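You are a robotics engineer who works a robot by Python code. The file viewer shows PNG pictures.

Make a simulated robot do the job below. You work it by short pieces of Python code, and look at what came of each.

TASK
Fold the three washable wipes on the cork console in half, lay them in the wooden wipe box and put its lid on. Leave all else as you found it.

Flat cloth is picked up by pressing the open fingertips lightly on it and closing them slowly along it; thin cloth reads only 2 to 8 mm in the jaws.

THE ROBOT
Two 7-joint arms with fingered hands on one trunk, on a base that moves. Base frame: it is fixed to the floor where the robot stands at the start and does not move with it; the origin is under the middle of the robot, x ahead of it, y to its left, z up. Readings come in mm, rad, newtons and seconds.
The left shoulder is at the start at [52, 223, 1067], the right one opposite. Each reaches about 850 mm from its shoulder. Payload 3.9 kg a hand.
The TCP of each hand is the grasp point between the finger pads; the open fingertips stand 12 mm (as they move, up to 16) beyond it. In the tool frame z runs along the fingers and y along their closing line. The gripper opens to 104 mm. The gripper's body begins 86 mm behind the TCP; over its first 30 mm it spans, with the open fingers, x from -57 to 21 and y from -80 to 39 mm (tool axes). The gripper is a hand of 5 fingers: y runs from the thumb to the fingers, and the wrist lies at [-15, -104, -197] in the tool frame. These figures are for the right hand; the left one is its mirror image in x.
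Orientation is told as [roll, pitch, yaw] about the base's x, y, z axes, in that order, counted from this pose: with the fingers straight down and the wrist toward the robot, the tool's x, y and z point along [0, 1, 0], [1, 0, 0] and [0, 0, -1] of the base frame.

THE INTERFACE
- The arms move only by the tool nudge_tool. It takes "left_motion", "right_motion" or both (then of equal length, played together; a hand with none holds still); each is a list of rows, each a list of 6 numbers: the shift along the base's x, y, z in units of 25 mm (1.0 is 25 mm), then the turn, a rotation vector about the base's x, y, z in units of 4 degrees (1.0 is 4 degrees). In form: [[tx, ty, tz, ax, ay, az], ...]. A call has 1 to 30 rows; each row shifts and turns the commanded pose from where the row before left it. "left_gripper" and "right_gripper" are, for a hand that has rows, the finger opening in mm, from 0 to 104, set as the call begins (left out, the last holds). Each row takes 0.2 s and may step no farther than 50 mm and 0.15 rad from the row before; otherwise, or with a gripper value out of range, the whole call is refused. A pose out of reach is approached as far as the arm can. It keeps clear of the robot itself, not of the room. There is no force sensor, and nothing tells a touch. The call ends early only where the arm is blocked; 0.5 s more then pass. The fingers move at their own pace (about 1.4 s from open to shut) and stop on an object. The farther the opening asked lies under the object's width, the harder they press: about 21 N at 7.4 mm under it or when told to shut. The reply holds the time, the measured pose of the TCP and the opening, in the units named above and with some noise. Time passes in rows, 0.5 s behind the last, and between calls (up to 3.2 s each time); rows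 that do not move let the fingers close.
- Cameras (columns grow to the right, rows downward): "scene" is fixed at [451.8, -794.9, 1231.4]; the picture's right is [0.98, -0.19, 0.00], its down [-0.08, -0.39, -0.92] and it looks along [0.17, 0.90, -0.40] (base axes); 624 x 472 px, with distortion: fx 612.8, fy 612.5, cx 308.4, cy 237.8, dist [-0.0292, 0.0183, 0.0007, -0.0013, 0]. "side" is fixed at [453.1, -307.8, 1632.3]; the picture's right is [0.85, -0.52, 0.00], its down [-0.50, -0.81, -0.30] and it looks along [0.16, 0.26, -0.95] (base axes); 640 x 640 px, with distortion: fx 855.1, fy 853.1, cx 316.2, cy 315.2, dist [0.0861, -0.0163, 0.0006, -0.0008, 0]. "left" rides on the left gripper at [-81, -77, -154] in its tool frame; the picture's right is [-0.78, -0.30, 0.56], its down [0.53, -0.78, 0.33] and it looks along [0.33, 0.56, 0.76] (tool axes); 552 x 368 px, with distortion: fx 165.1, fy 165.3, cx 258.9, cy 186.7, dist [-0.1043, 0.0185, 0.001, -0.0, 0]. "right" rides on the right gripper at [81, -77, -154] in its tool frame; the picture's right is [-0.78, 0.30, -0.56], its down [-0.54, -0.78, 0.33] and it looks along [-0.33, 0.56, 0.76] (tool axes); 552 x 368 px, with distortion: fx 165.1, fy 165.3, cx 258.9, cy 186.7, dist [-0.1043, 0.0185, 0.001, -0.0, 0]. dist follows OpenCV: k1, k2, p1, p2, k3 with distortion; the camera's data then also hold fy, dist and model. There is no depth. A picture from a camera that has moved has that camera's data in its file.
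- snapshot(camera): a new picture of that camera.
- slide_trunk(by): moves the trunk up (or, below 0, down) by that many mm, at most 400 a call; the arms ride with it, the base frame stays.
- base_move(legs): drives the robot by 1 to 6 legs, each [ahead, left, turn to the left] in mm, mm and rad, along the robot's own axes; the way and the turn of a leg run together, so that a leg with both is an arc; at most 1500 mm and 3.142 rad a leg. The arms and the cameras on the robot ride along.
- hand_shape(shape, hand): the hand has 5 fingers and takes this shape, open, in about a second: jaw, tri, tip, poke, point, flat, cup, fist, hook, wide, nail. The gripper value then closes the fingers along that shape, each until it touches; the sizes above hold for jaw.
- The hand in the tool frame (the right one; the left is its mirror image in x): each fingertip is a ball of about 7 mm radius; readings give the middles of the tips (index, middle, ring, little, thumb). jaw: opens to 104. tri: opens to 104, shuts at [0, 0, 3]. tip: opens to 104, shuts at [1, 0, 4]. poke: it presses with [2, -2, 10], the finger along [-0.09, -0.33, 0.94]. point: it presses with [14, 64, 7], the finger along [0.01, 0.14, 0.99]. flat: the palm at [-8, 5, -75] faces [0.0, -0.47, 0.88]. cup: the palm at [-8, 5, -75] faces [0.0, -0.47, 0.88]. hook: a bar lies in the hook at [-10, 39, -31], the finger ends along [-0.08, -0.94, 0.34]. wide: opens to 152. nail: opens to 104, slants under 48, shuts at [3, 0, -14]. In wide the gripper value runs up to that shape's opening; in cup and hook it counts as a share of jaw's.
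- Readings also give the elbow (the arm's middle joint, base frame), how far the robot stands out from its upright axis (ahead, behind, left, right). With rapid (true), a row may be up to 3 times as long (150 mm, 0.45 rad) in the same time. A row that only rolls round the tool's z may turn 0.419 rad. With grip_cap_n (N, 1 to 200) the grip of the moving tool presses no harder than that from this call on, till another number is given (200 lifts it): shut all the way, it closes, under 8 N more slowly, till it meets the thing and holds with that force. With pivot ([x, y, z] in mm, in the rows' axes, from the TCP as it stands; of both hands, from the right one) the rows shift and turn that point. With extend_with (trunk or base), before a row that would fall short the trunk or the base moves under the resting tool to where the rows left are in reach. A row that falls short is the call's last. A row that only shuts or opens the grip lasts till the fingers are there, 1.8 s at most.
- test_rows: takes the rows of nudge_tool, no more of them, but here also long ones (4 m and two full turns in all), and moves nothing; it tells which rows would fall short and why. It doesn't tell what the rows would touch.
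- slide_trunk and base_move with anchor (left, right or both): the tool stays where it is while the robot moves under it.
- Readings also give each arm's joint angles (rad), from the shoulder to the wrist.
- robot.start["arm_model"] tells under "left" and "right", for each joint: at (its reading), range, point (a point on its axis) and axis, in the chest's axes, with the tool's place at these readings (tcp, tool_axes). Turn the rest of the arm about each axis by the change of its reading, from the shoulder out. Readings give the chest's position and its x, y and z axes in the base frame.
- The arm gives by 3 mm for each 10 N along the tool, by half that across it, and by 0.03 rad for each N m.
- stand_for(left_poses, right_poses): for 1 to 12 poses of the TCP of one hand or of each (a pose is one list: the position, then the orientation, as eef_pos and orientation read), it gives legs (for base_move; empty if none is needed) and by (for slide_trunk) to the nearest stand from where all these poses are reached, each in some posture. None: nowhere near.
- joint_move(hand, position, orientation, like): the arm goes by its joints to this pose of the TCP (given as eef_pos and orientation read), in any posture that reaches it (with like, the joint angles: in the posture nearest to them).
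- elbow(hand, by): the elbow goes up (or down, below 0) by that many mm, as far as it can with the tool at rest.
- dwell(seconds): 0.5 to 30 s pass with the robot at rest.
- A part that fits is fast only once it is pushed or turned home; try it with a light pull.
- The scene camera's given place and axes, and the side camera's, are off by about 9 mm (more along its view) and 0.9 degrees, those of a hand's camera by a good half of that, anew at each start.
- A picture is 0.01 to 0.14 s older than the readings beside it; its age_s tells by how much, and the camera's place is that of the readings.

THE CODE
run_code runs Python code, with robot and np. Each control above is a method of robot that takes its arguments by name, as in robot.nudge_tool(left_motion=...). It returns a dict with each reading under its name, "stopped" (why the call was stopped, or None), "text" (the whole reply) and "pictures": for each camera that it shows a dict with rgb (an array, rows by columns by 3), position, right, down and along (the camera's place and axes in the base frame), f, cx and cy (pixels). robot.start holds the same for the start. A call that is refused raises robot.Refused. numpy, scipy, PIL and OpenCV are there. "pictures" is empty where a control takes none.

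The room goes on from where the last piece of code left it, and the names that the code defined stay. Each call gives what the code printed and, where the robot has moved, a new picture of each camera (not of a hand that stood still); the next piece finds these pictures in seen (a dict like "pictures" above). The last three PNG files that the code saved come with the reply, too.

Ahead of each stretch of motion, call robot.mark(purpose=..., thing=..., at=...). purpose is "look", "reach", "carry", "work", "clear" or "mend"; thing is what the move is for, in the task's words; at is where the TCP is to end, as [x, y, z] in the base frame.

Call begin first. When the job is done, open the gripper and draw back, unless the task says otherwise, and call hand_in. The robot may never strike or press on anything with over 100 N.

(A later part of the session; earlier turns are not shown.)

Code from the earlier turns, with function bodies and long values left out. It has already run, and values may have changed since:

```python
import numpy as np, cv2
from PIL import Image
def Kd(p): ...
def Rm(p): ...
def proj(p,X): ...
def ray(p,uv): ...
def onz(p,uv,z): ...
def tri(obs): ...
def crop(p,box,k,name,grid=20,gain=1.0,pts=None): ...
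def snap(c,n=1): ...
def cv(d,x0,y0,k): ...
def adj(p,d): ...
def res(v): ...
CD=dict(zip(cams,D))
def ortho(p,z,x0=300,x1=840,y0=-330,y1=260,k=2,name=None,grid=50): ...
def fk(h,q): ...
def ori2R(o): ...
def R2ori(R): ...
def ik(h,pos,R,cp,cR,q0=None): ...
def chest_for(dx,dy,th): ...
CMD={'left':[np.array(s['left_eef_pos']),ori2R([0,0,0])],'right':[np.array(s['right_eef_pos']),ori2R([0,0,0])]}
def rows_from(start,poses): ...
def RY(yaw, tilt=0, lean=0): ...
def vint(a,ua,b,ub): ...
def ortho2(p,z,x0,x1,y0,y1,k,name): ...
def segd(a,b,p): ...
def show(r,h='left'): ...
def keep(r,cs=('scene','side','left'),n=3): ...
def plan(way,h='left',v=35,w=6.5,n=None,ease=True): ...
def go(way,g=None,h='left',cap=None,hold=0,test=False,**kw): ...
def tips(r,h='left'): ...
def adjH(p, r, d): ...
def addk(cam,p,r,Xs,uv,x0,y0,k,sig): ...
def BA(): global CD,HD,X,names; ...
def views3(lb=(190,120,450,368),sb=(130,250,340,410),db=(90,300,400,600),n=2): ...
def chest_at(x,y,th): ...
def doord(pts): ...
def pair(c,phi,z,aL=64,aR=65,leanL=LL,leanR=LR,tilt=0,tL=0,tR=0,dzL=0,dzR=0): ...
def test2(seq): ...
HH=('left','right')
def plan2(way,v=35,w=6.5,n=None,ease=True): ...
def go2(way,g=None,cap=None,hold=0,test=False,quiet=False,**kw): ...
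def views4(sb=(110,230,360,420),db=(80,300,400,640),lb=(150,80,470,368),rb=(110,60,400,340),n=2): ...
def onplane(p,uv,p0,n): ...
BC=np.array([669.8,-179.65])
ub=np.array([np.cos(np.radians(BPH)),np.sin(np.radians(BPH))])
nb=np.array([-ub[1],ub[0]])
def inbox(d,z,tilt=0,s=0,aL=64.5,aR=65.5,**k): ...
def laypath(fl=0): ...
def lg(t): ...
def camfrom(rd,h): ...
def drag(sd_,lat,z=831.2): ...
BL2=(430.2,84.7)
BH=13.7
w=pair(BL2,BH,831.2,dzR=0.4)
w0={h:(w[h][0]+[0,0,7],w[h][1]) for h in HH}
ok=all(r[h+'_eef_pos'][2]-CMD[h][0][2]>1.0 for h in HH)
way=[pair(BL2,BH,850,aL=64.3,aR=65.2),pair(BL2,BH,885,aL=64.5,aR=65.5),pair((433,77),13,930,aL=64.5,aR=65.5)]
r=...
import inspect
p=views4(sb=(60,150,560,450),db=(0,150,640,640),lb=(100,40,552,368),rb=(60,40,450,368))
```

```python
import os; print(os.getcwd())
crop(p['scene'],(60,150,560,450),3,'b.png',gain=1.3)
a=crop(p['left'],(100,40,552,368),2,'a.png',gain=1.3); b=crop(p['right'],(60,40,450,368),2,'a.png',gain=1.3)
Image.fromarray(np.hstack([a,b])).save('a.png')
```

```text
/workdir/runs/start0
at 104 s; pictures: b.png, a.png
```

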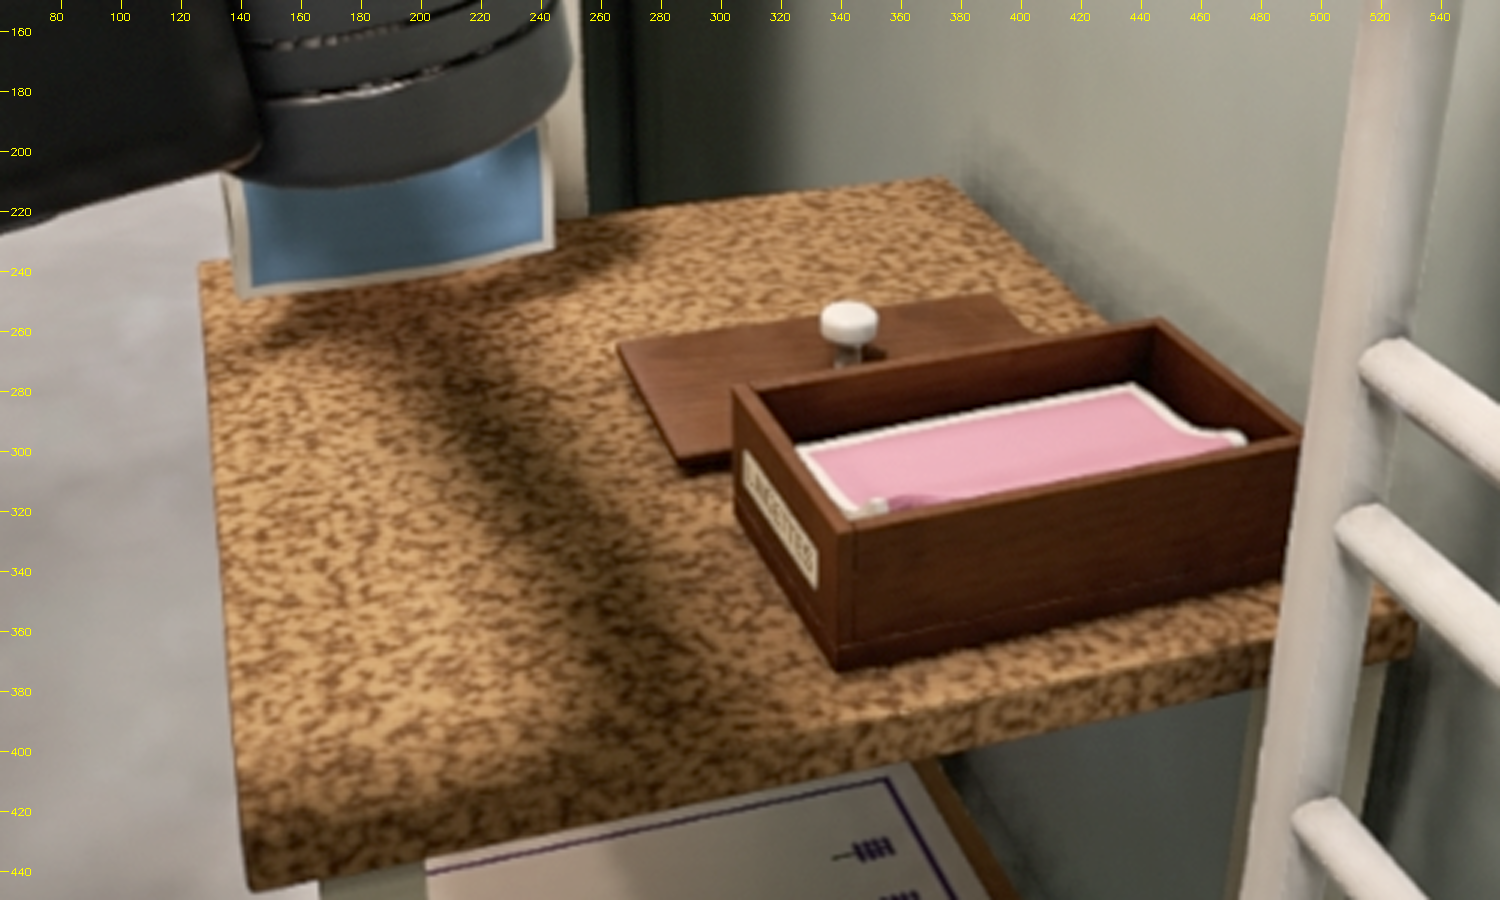

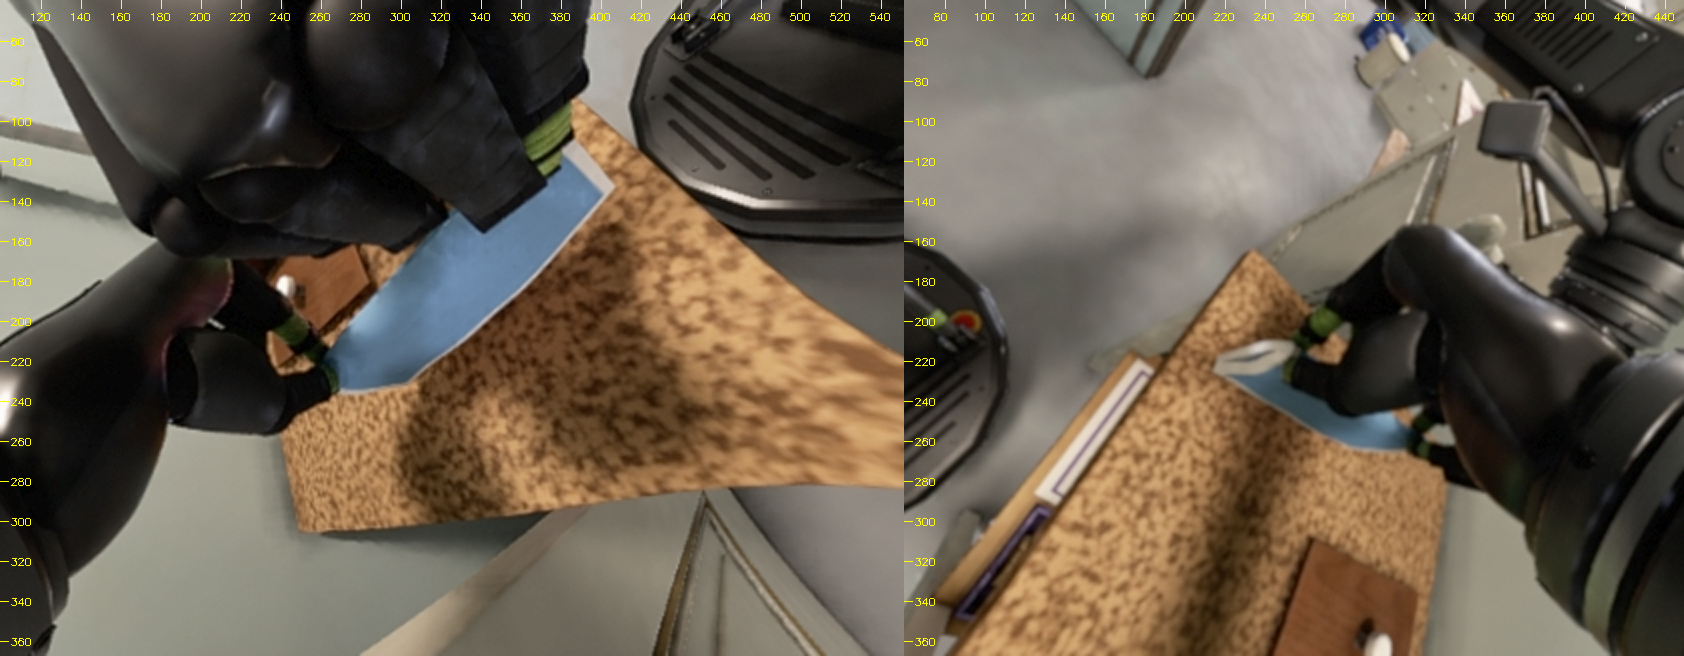

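```python
k=dict(aL=64.5,aR=65.5)
way=[pair((468,0),11,966,**k),pair((545,-115),9,983,**k),inbox(22,984,s=-45),inbox(21,978,s=-1),inbox(17,960,s=1)]
go2(way,v=26,test=True)
ps=plan2(way,v=26)
for (pl,Rl) in ps['left']:
    w=pl+Rl@np.array([15,-104,-197]); print(pl.round(),w.round(),np.linalg.norm(w-[448,297,981]).round())
```

```text
20 every row is in reach
[499.  82. 935.] [ 408.  168. 1120.] 194.0
[504.  71. 942.] [ 413.  157. 1127.] 205.0
[510.  57. 949.] [ 420.  144. 1134.] 218.0
[517.  42. 956.] [ 427.  130. 1141.] 232.0
[525.  25. 962.] [ 436.  114. 1147.] 248.0
[534.   8. 967.] [ 446.   96. 1152.] 264.0
[544. -12. 971.] [ 456.   77. 1156.] 281.0
[555. -33. 975.] [ 468.   57. 1160.] 300.0
[568. -54. 978.] [ 481.   36. 1163.] 320.0
[582. -74. 981.] [ 496.   16. 1165.] 339.0
[597. -93. 982.] [ 5.110e+02 -1.000e+00  1.167e+03] 357.0
[ 613. -108.  983.] [ 528.  -16. 1168.] 374.0
[ 631. -124.  984.] [ 546.  -31. 1168.] 391.0
[ 651. -137.  984.] [ 566.  -45. 1169.] 407.0
[ 670. -146.  984.] [ 586.  -53. 1169.] 421.0
[ 689. -148.  984.] [ 605.  -55. 1169.] 429.0
[ 711. -146.  982.] [ 627.  -53. 1167.] 435.0
[ 726. -142.  980.] [ 642.  -49. 1164.] 437.0
[ 729. -139.  973.] [ 645.  -46. 1158.] 434.0
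[ 730. -137.  960.] [ 646.  -44. 1145.] 427.0
at 104 s; pictures: scene, side
```

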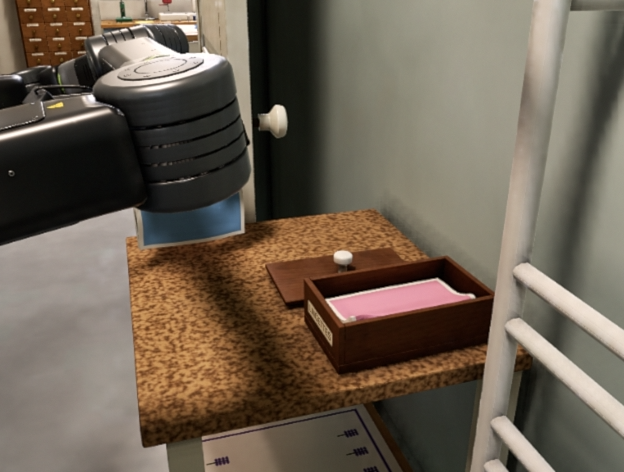

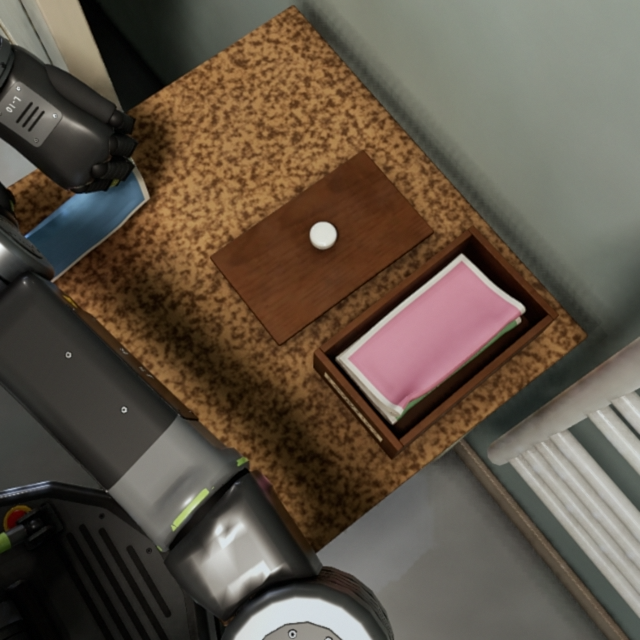

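```python
robot.mark(purpose='carry',thing='blue wipe to the wipe box',at=[float(x) for x in way[-1]['left'][0]])
r=go2(way,v=26)
p=views4(sb=(260,170,510,390),db=(270,180,590,500),rb=(140,130,380,350),lb=(220,80,550,340))
```

```text
t 108.7 stop None rows 20
  l [729.7, -136.2, 961.5] err [-0.   0.4  1.5] [ 0.2 -0.  -0.1] open 0.2 elbow [ 414.  118. 1031.]
      index [-1.8, 5.8, 5.2] [ 731.1 -141.8  956. ] thumb [-0.9, -9.7, 4.3] [ 729.3 -126.4  957.3]
  r [600.5, -157.0, 960.8] err [-0.6 -1.7  0.8] [ 0.1 -0.1 -0.1] open 0.1 elbow [ 430. -506. 1094.]
      index [2.9, 5.7, 4.8] [ 597.6 -151.7  955.6] thumb [0.2, -11.0, 3.7] [ 602.5 -167.8  957.1]
at 109 s; pictures: scene, right, left, side, a.png, b.png, c.png
```

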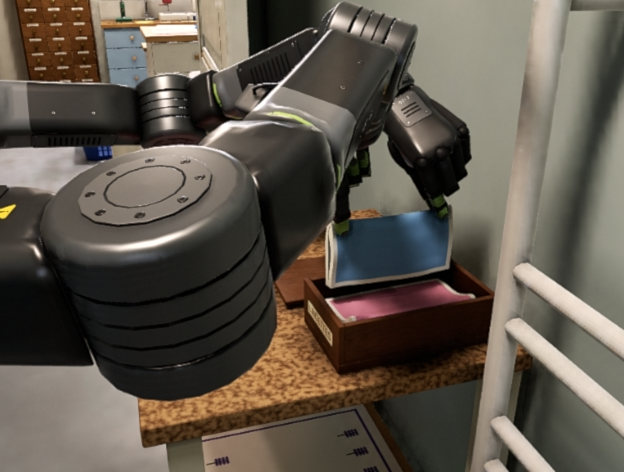

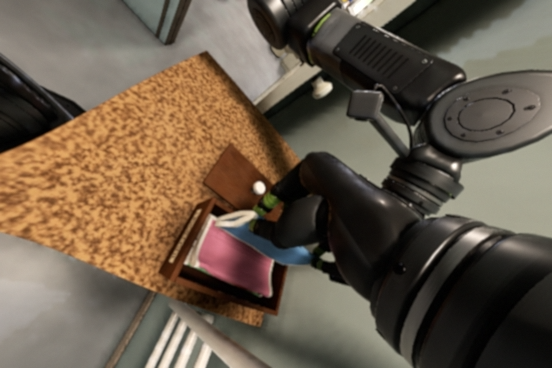

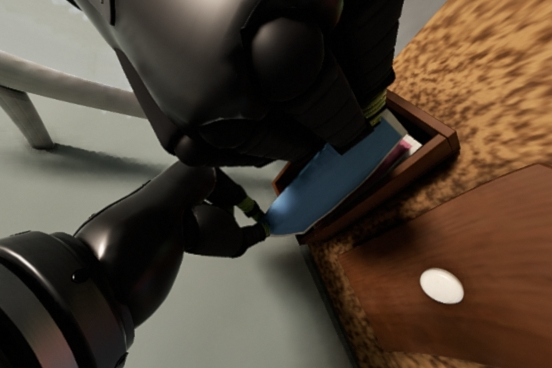

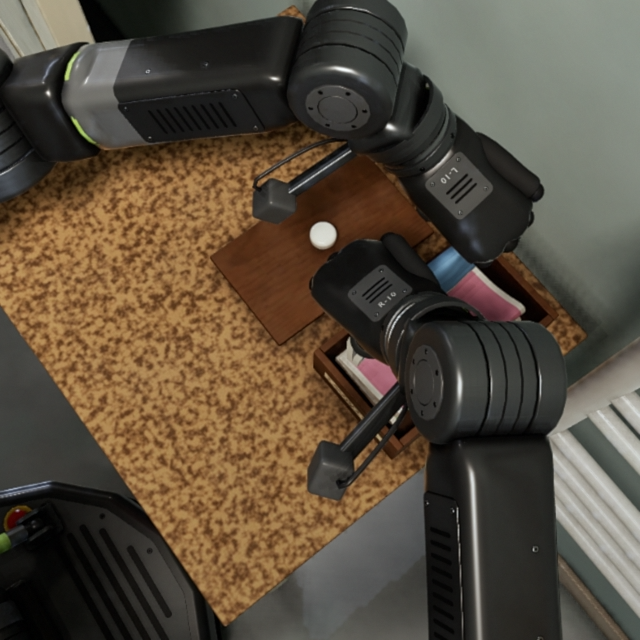

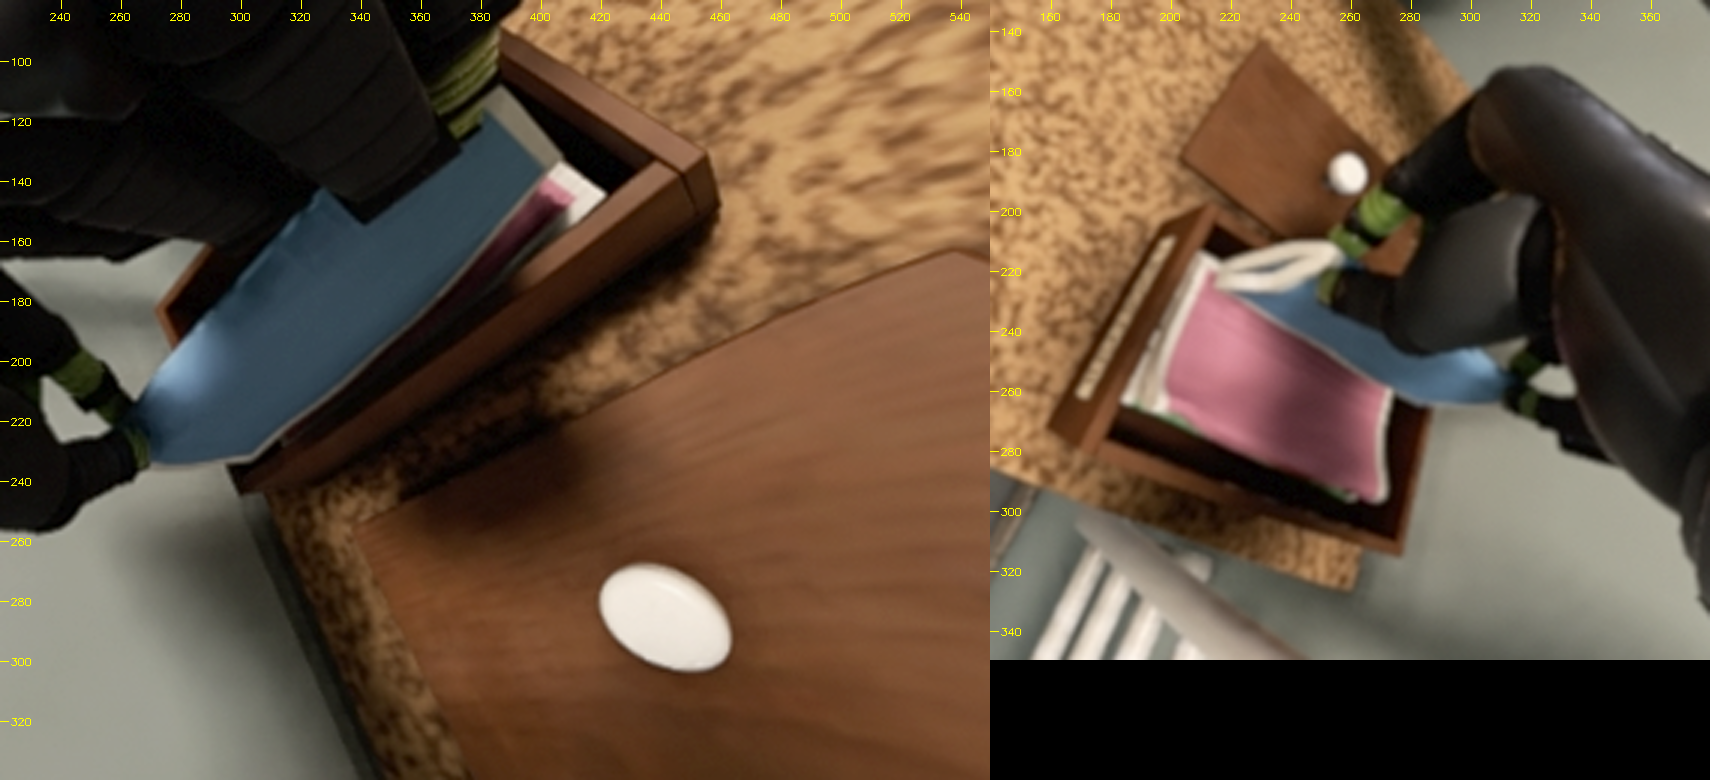

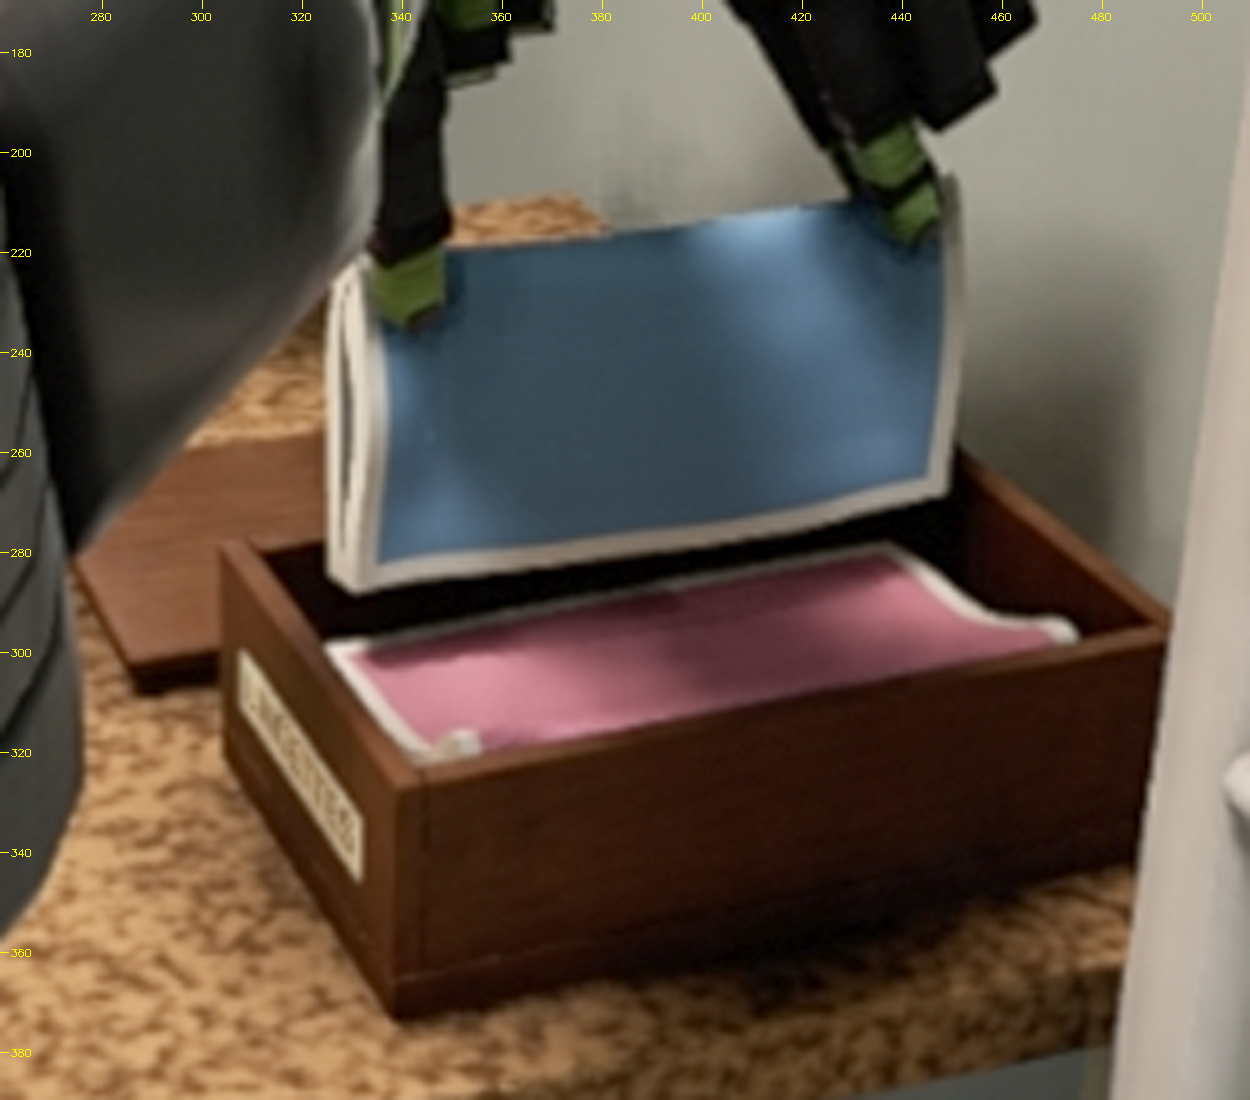

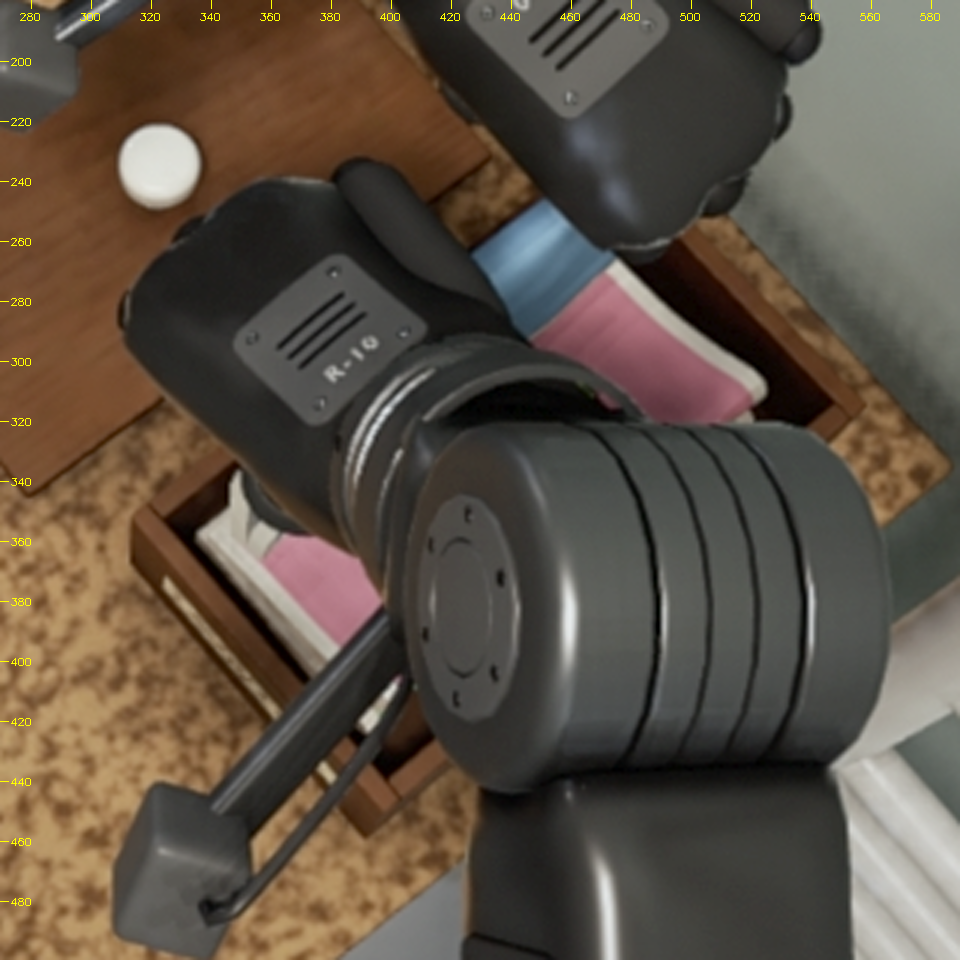

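```python
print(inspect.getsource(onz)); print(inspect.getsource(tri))
ps_=adj(p['scene'],CD['scene']); pd_=adj(p['side'],CD['side'])
def sd(P): 
    v=np.array(P[:2])-BC; return (round(float(v@ub),1),round(float(51-v@nb),1),round(float(P[2]),1))
for uv in [(331,288),(325.5,284),(449,268.5)]:
    print(uv,[sd(onz(ps_,uv,z)) for z in (874,877,880,883)])
for uv in [(325.5,299),(438,278)]:
    print('pink',uv,[sd(onz(ps_,uv,z)) for z in (855,858,861)])
crop(p['side'],(310,320,400,400),10,'c.png',gain=1.3)
```

```text
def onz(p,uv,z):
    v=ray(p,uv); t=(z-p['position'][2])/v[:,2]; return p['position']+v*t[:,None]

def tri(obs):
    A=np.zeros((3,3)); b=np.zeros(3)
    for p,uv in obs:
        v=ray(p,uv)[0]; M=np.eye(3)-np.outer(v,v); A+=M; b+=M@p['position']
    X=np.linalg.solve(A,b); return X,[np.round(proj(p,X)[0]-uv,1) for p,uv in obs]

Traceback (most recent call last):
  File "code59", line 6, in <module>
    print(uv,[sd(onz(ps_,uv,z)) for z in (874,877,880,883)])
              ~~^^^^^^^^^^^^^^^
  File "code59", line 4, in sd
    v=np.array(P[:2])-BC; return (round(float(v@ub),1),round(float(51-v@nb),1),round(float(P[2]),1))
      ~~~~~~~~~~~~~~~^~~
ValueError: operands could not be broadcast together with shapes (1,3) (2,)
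at 109 s; pictures: none, as the robot has not moved
```

```python
def sd(P): 
    P=np.ravel(P); v=P[:2]-BC; return (round(float(v@ub),1),round(float(51-v@nb),1),round(float(P[2]),1))
for uv in [(331,288),(325.5,284),(449,268.5)]:
    print(uv,[sd(onz(ps_,uv,z)) for z in (874,877,880,883)])
for uv in [(325.5,299),(438,278)]:
    print('pink',uv,[sd(onz(ps_,uv,z)) for z in (855,858,861)])
crop(p['side'],(310,320,400,400),10,'c.png',gain=1.3)
```

```text
(331, 288) [(-68.9, 12.6, 874.0), (-70.9, 17.8, 877.0), (-72.9, 23.0, 880.0), (-74.9, 28.2, 883.0)]
(325.5, 284) [(-71.6, 0.9, 874.0), (-73.6, 6.2, 877.0), (-75.6, 11.5, 880.0), (-77.5, 16.8, 883.0)]
(449, 268.5) [(90.7, 14.0, 874.0), (87.4, 19.2, 877.0), (84.0, 24.4, 880.0), (80.6, 29.5, 883.0)]
pink (325.5, 299) [(-72.6, 3.8, 855.0), (-74.5, 8.8, 858.0), (-76.3, 13.8, 861.0)]
pink (438, 278) [(84.2, 0.6, 855.0), (81.1, 5.6, 858.0), (77.9, 10.6, 861.0)]
at 109 s; pictures: c.png
```

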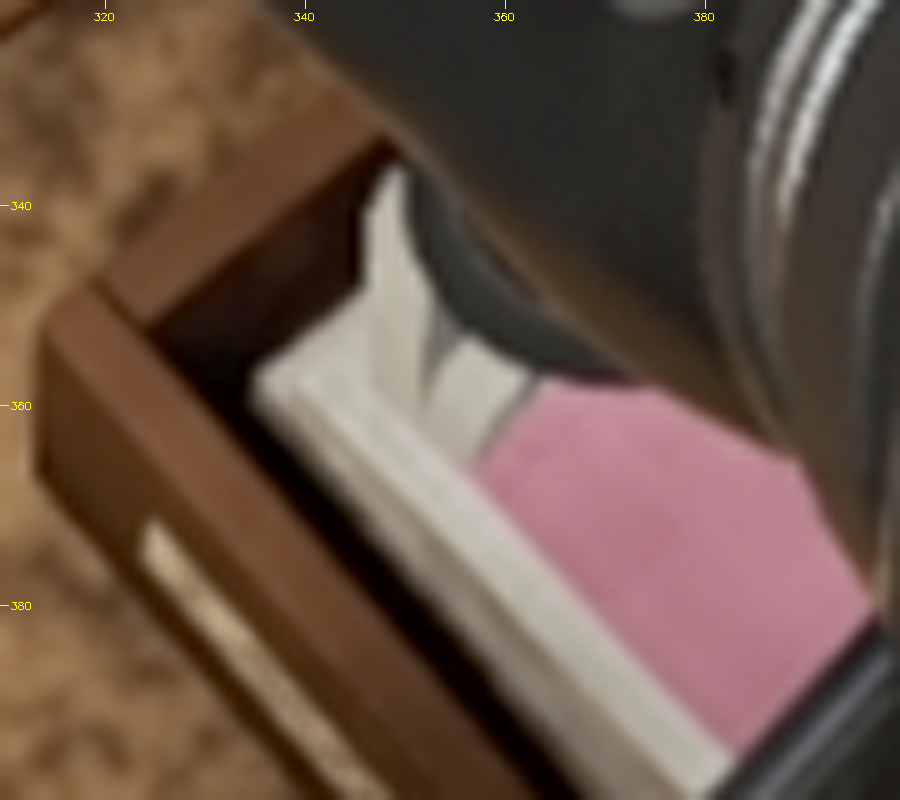

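```python
S=-3
way=[inbox(7,946,s=S),inbox(12,936,s=S),inbox(28,931,s=S),inbox(45,922,s=S),inbox(60,910,3,s=S),inbox(71,897,6,s=S),inbox(74,889,8,s=S)]
if go2(way,v=9,test=True):
    robot.mark(purpose='carry',thing='lay the folded blue wipe in the wipe box',at=[float(x) for x in way[-1]['left'][0]])
    r=go2(way,v=9)
    p=views4(sb=(260,200,510,390),db=(270,180,590,500),rb=(140,130,380,350),lb=(220,80,550,340))
```

```text
16 every row is in reach
t 112.6 stop None rows 16
  l [733.8, -194.2, 889.6] err [-0.2 -0.7  0.6] [0.3 0.2 0. ] open 0.2 elbow [407.  97. 978.]
      index [-1.8, 5.8, 5.2] [ 735.3 -200.5  884.9] thumb [-0.9, -9.7, 4.3] [ 733.5 -185.1  884.1]
  r [605.1, -212.0, 889.9] err [-0.2  0.3  0.9] [ 0.3  0.1 -0.2] open 0.1 elbow [ 426. -536. 1071.]
      index [2.7, 4.2, 4.6] [ 602.7 -208.8  884.4] thumb [0.2, -11.0, 3.7] [ 607.1 -223.2  887.7]
at 113 s; pictures: scene, right, left, side, a.png, b.png, c.png
```

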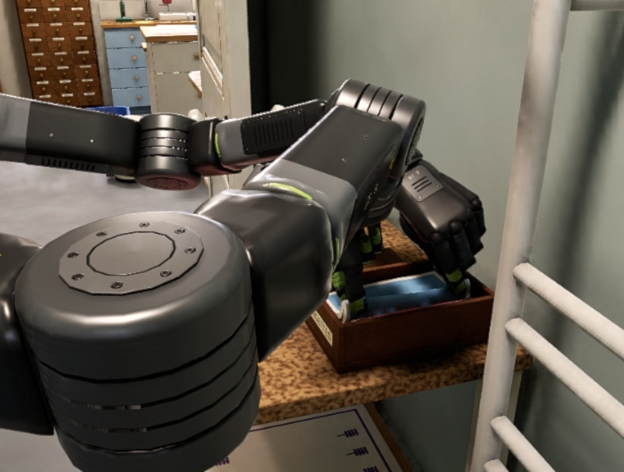

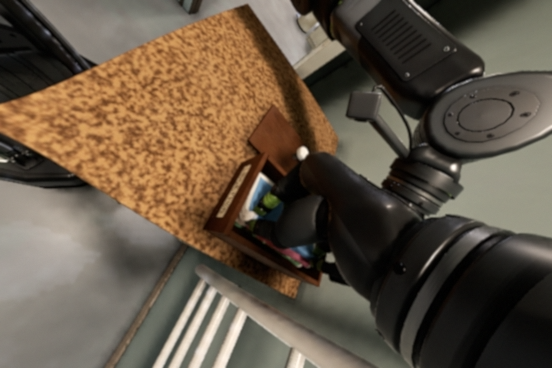

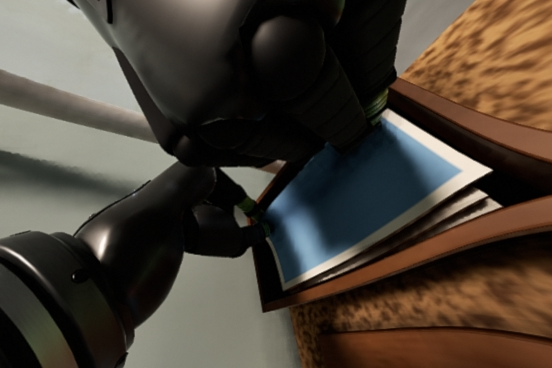

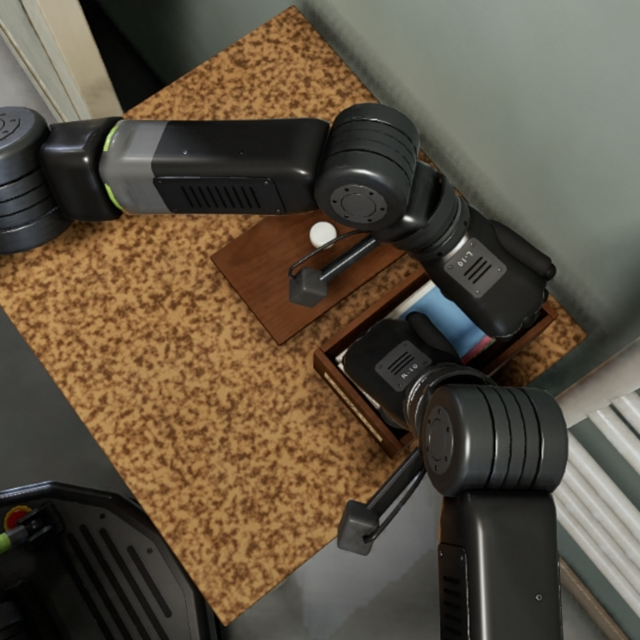

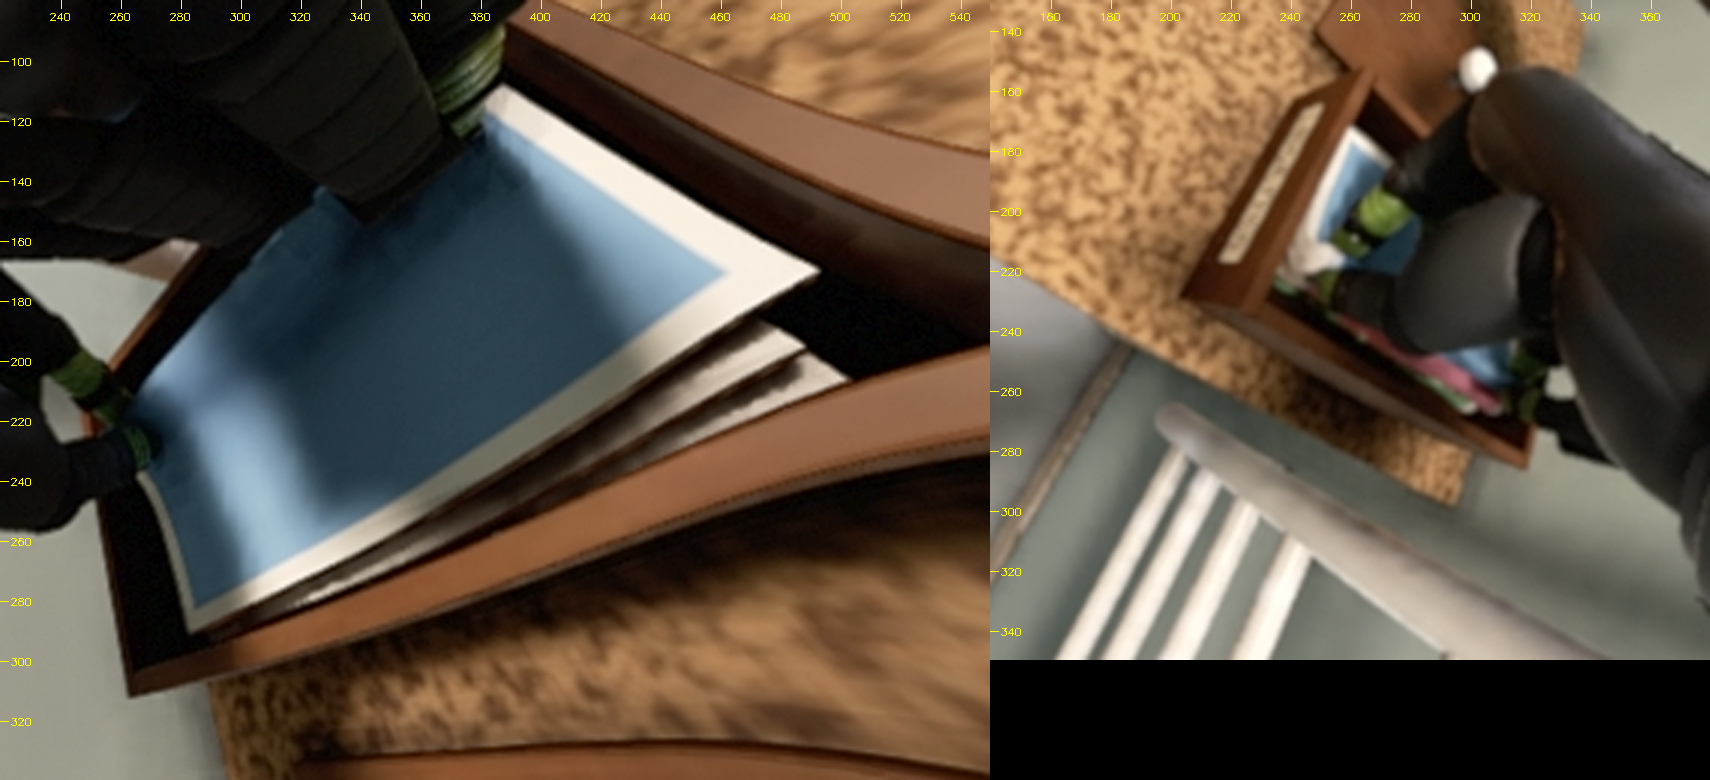

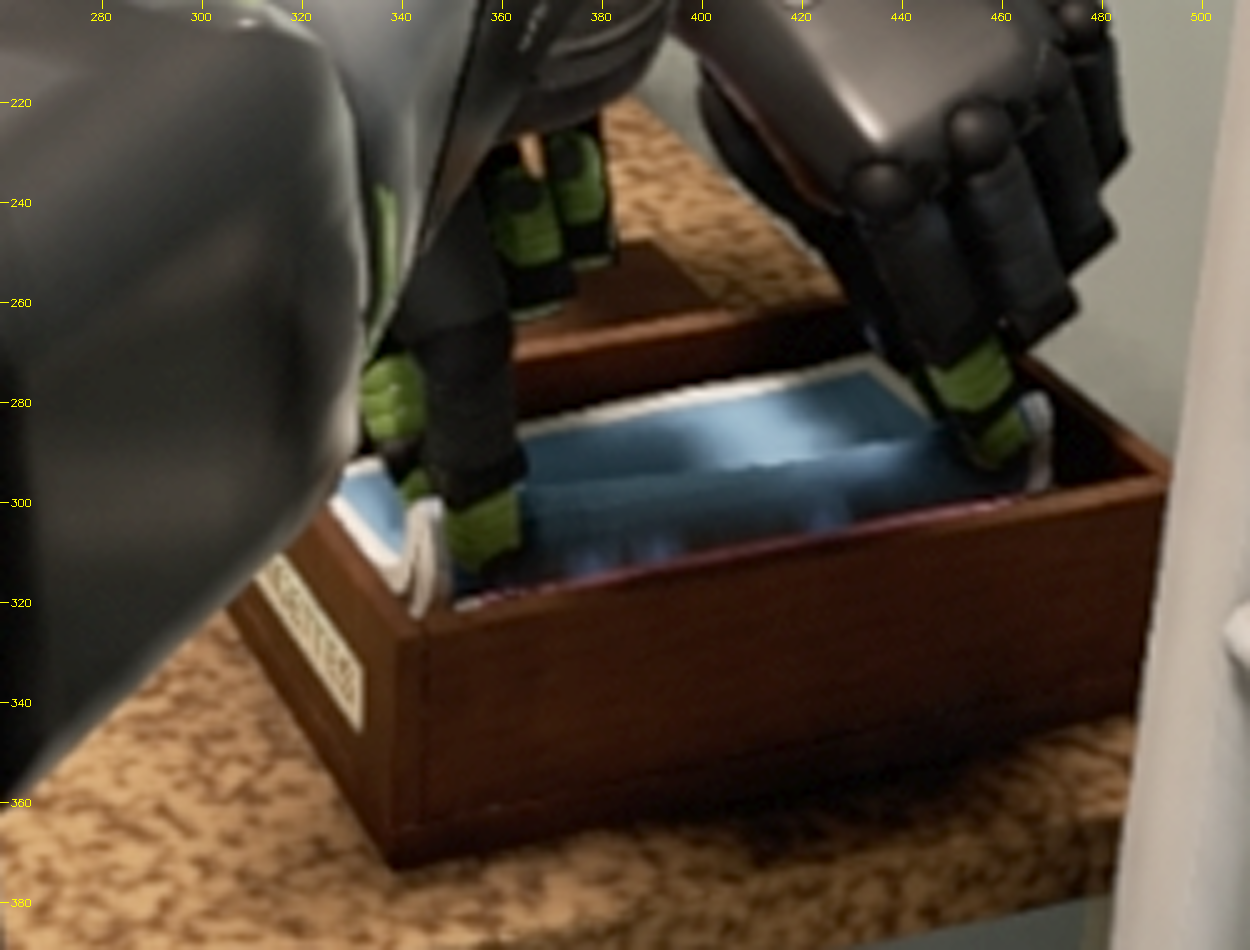

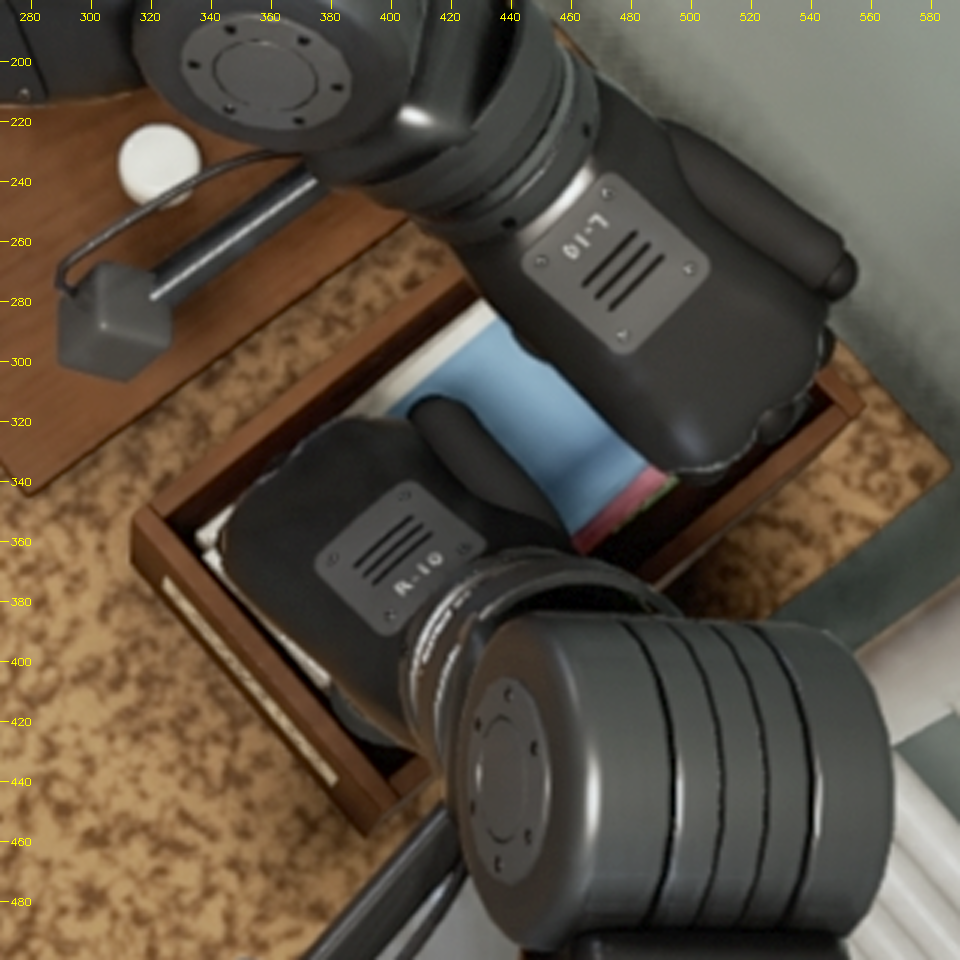

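```python
robot.mark(purpose='clear',thing='let go of the blue wipe',at=[float(x) for x in inbox(85,940,4,s=S)['left'][0]])
r=go2([inbox(73,890,8,s=S)],g=15,n=2)
r=go2([inbox(77,899,8,s=S),inbox(85,915,7,s=S),inbox(85,940,4,s=S)],v=11)
p=views4(sb=(260,200,510,390),db=(270,180,590,500),rb=(140,130,380,350),lb=(220,80,550,340))
```

```text
t 114.1 stop None rows 2
  l [733.8, -192.6, 892.2] err [-0.  -0.1  2.2] [0.3 0.2 0. ] open 14.4 elbow [408.  98. 985.]
      index [-0.9, 14.9, 4.2] [ 737.  -207.6  890. ] thumb [0.1, -15.5, 3.2] [ 733.  -177.6  887.3]
  r [603.5, -211.5, 891.0] err [-1.7 -0.2  1. ] [ 0.3  0.1 -0.2] open 15.6 elbow [ 426. -536. 1071.]
      index [0.6, 14.6, 3.6] [ 601.5 -197.7  885.4] thumb [-0.5, -16.4, 3.6] [ 606.9 -227.9  889.7]
t 115.9 stop None rows 7
  l [735.4, -205.4, 941.1] err [-0.2 -1.   1.1] [ 0.4  0.3 -0. ] open 14.4 elbow [ 420.   75. 1024.]
      index [-0.9, 14.9, 4.2] [ 738.5 -220.2  937.9] thumb [0.1, -15.5, 3.2] [ 734.6 -190.1  937.3]
  r [606.1, -223.9, 941.1] err [-0.8 -0.7  1.1] [ 0.  0. -0.] open 15.6 elbow [ 416. -548. 1084.]
      index [0.6, 14.6, 3.6] [ 604.  -209.7  936.5] thumb [-0.5, -16.4, 3.6] [ 609.5 -240.2  938.8]
at 116 s; pictures: scene, right, left, side, a.png, b.png, c.png
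```

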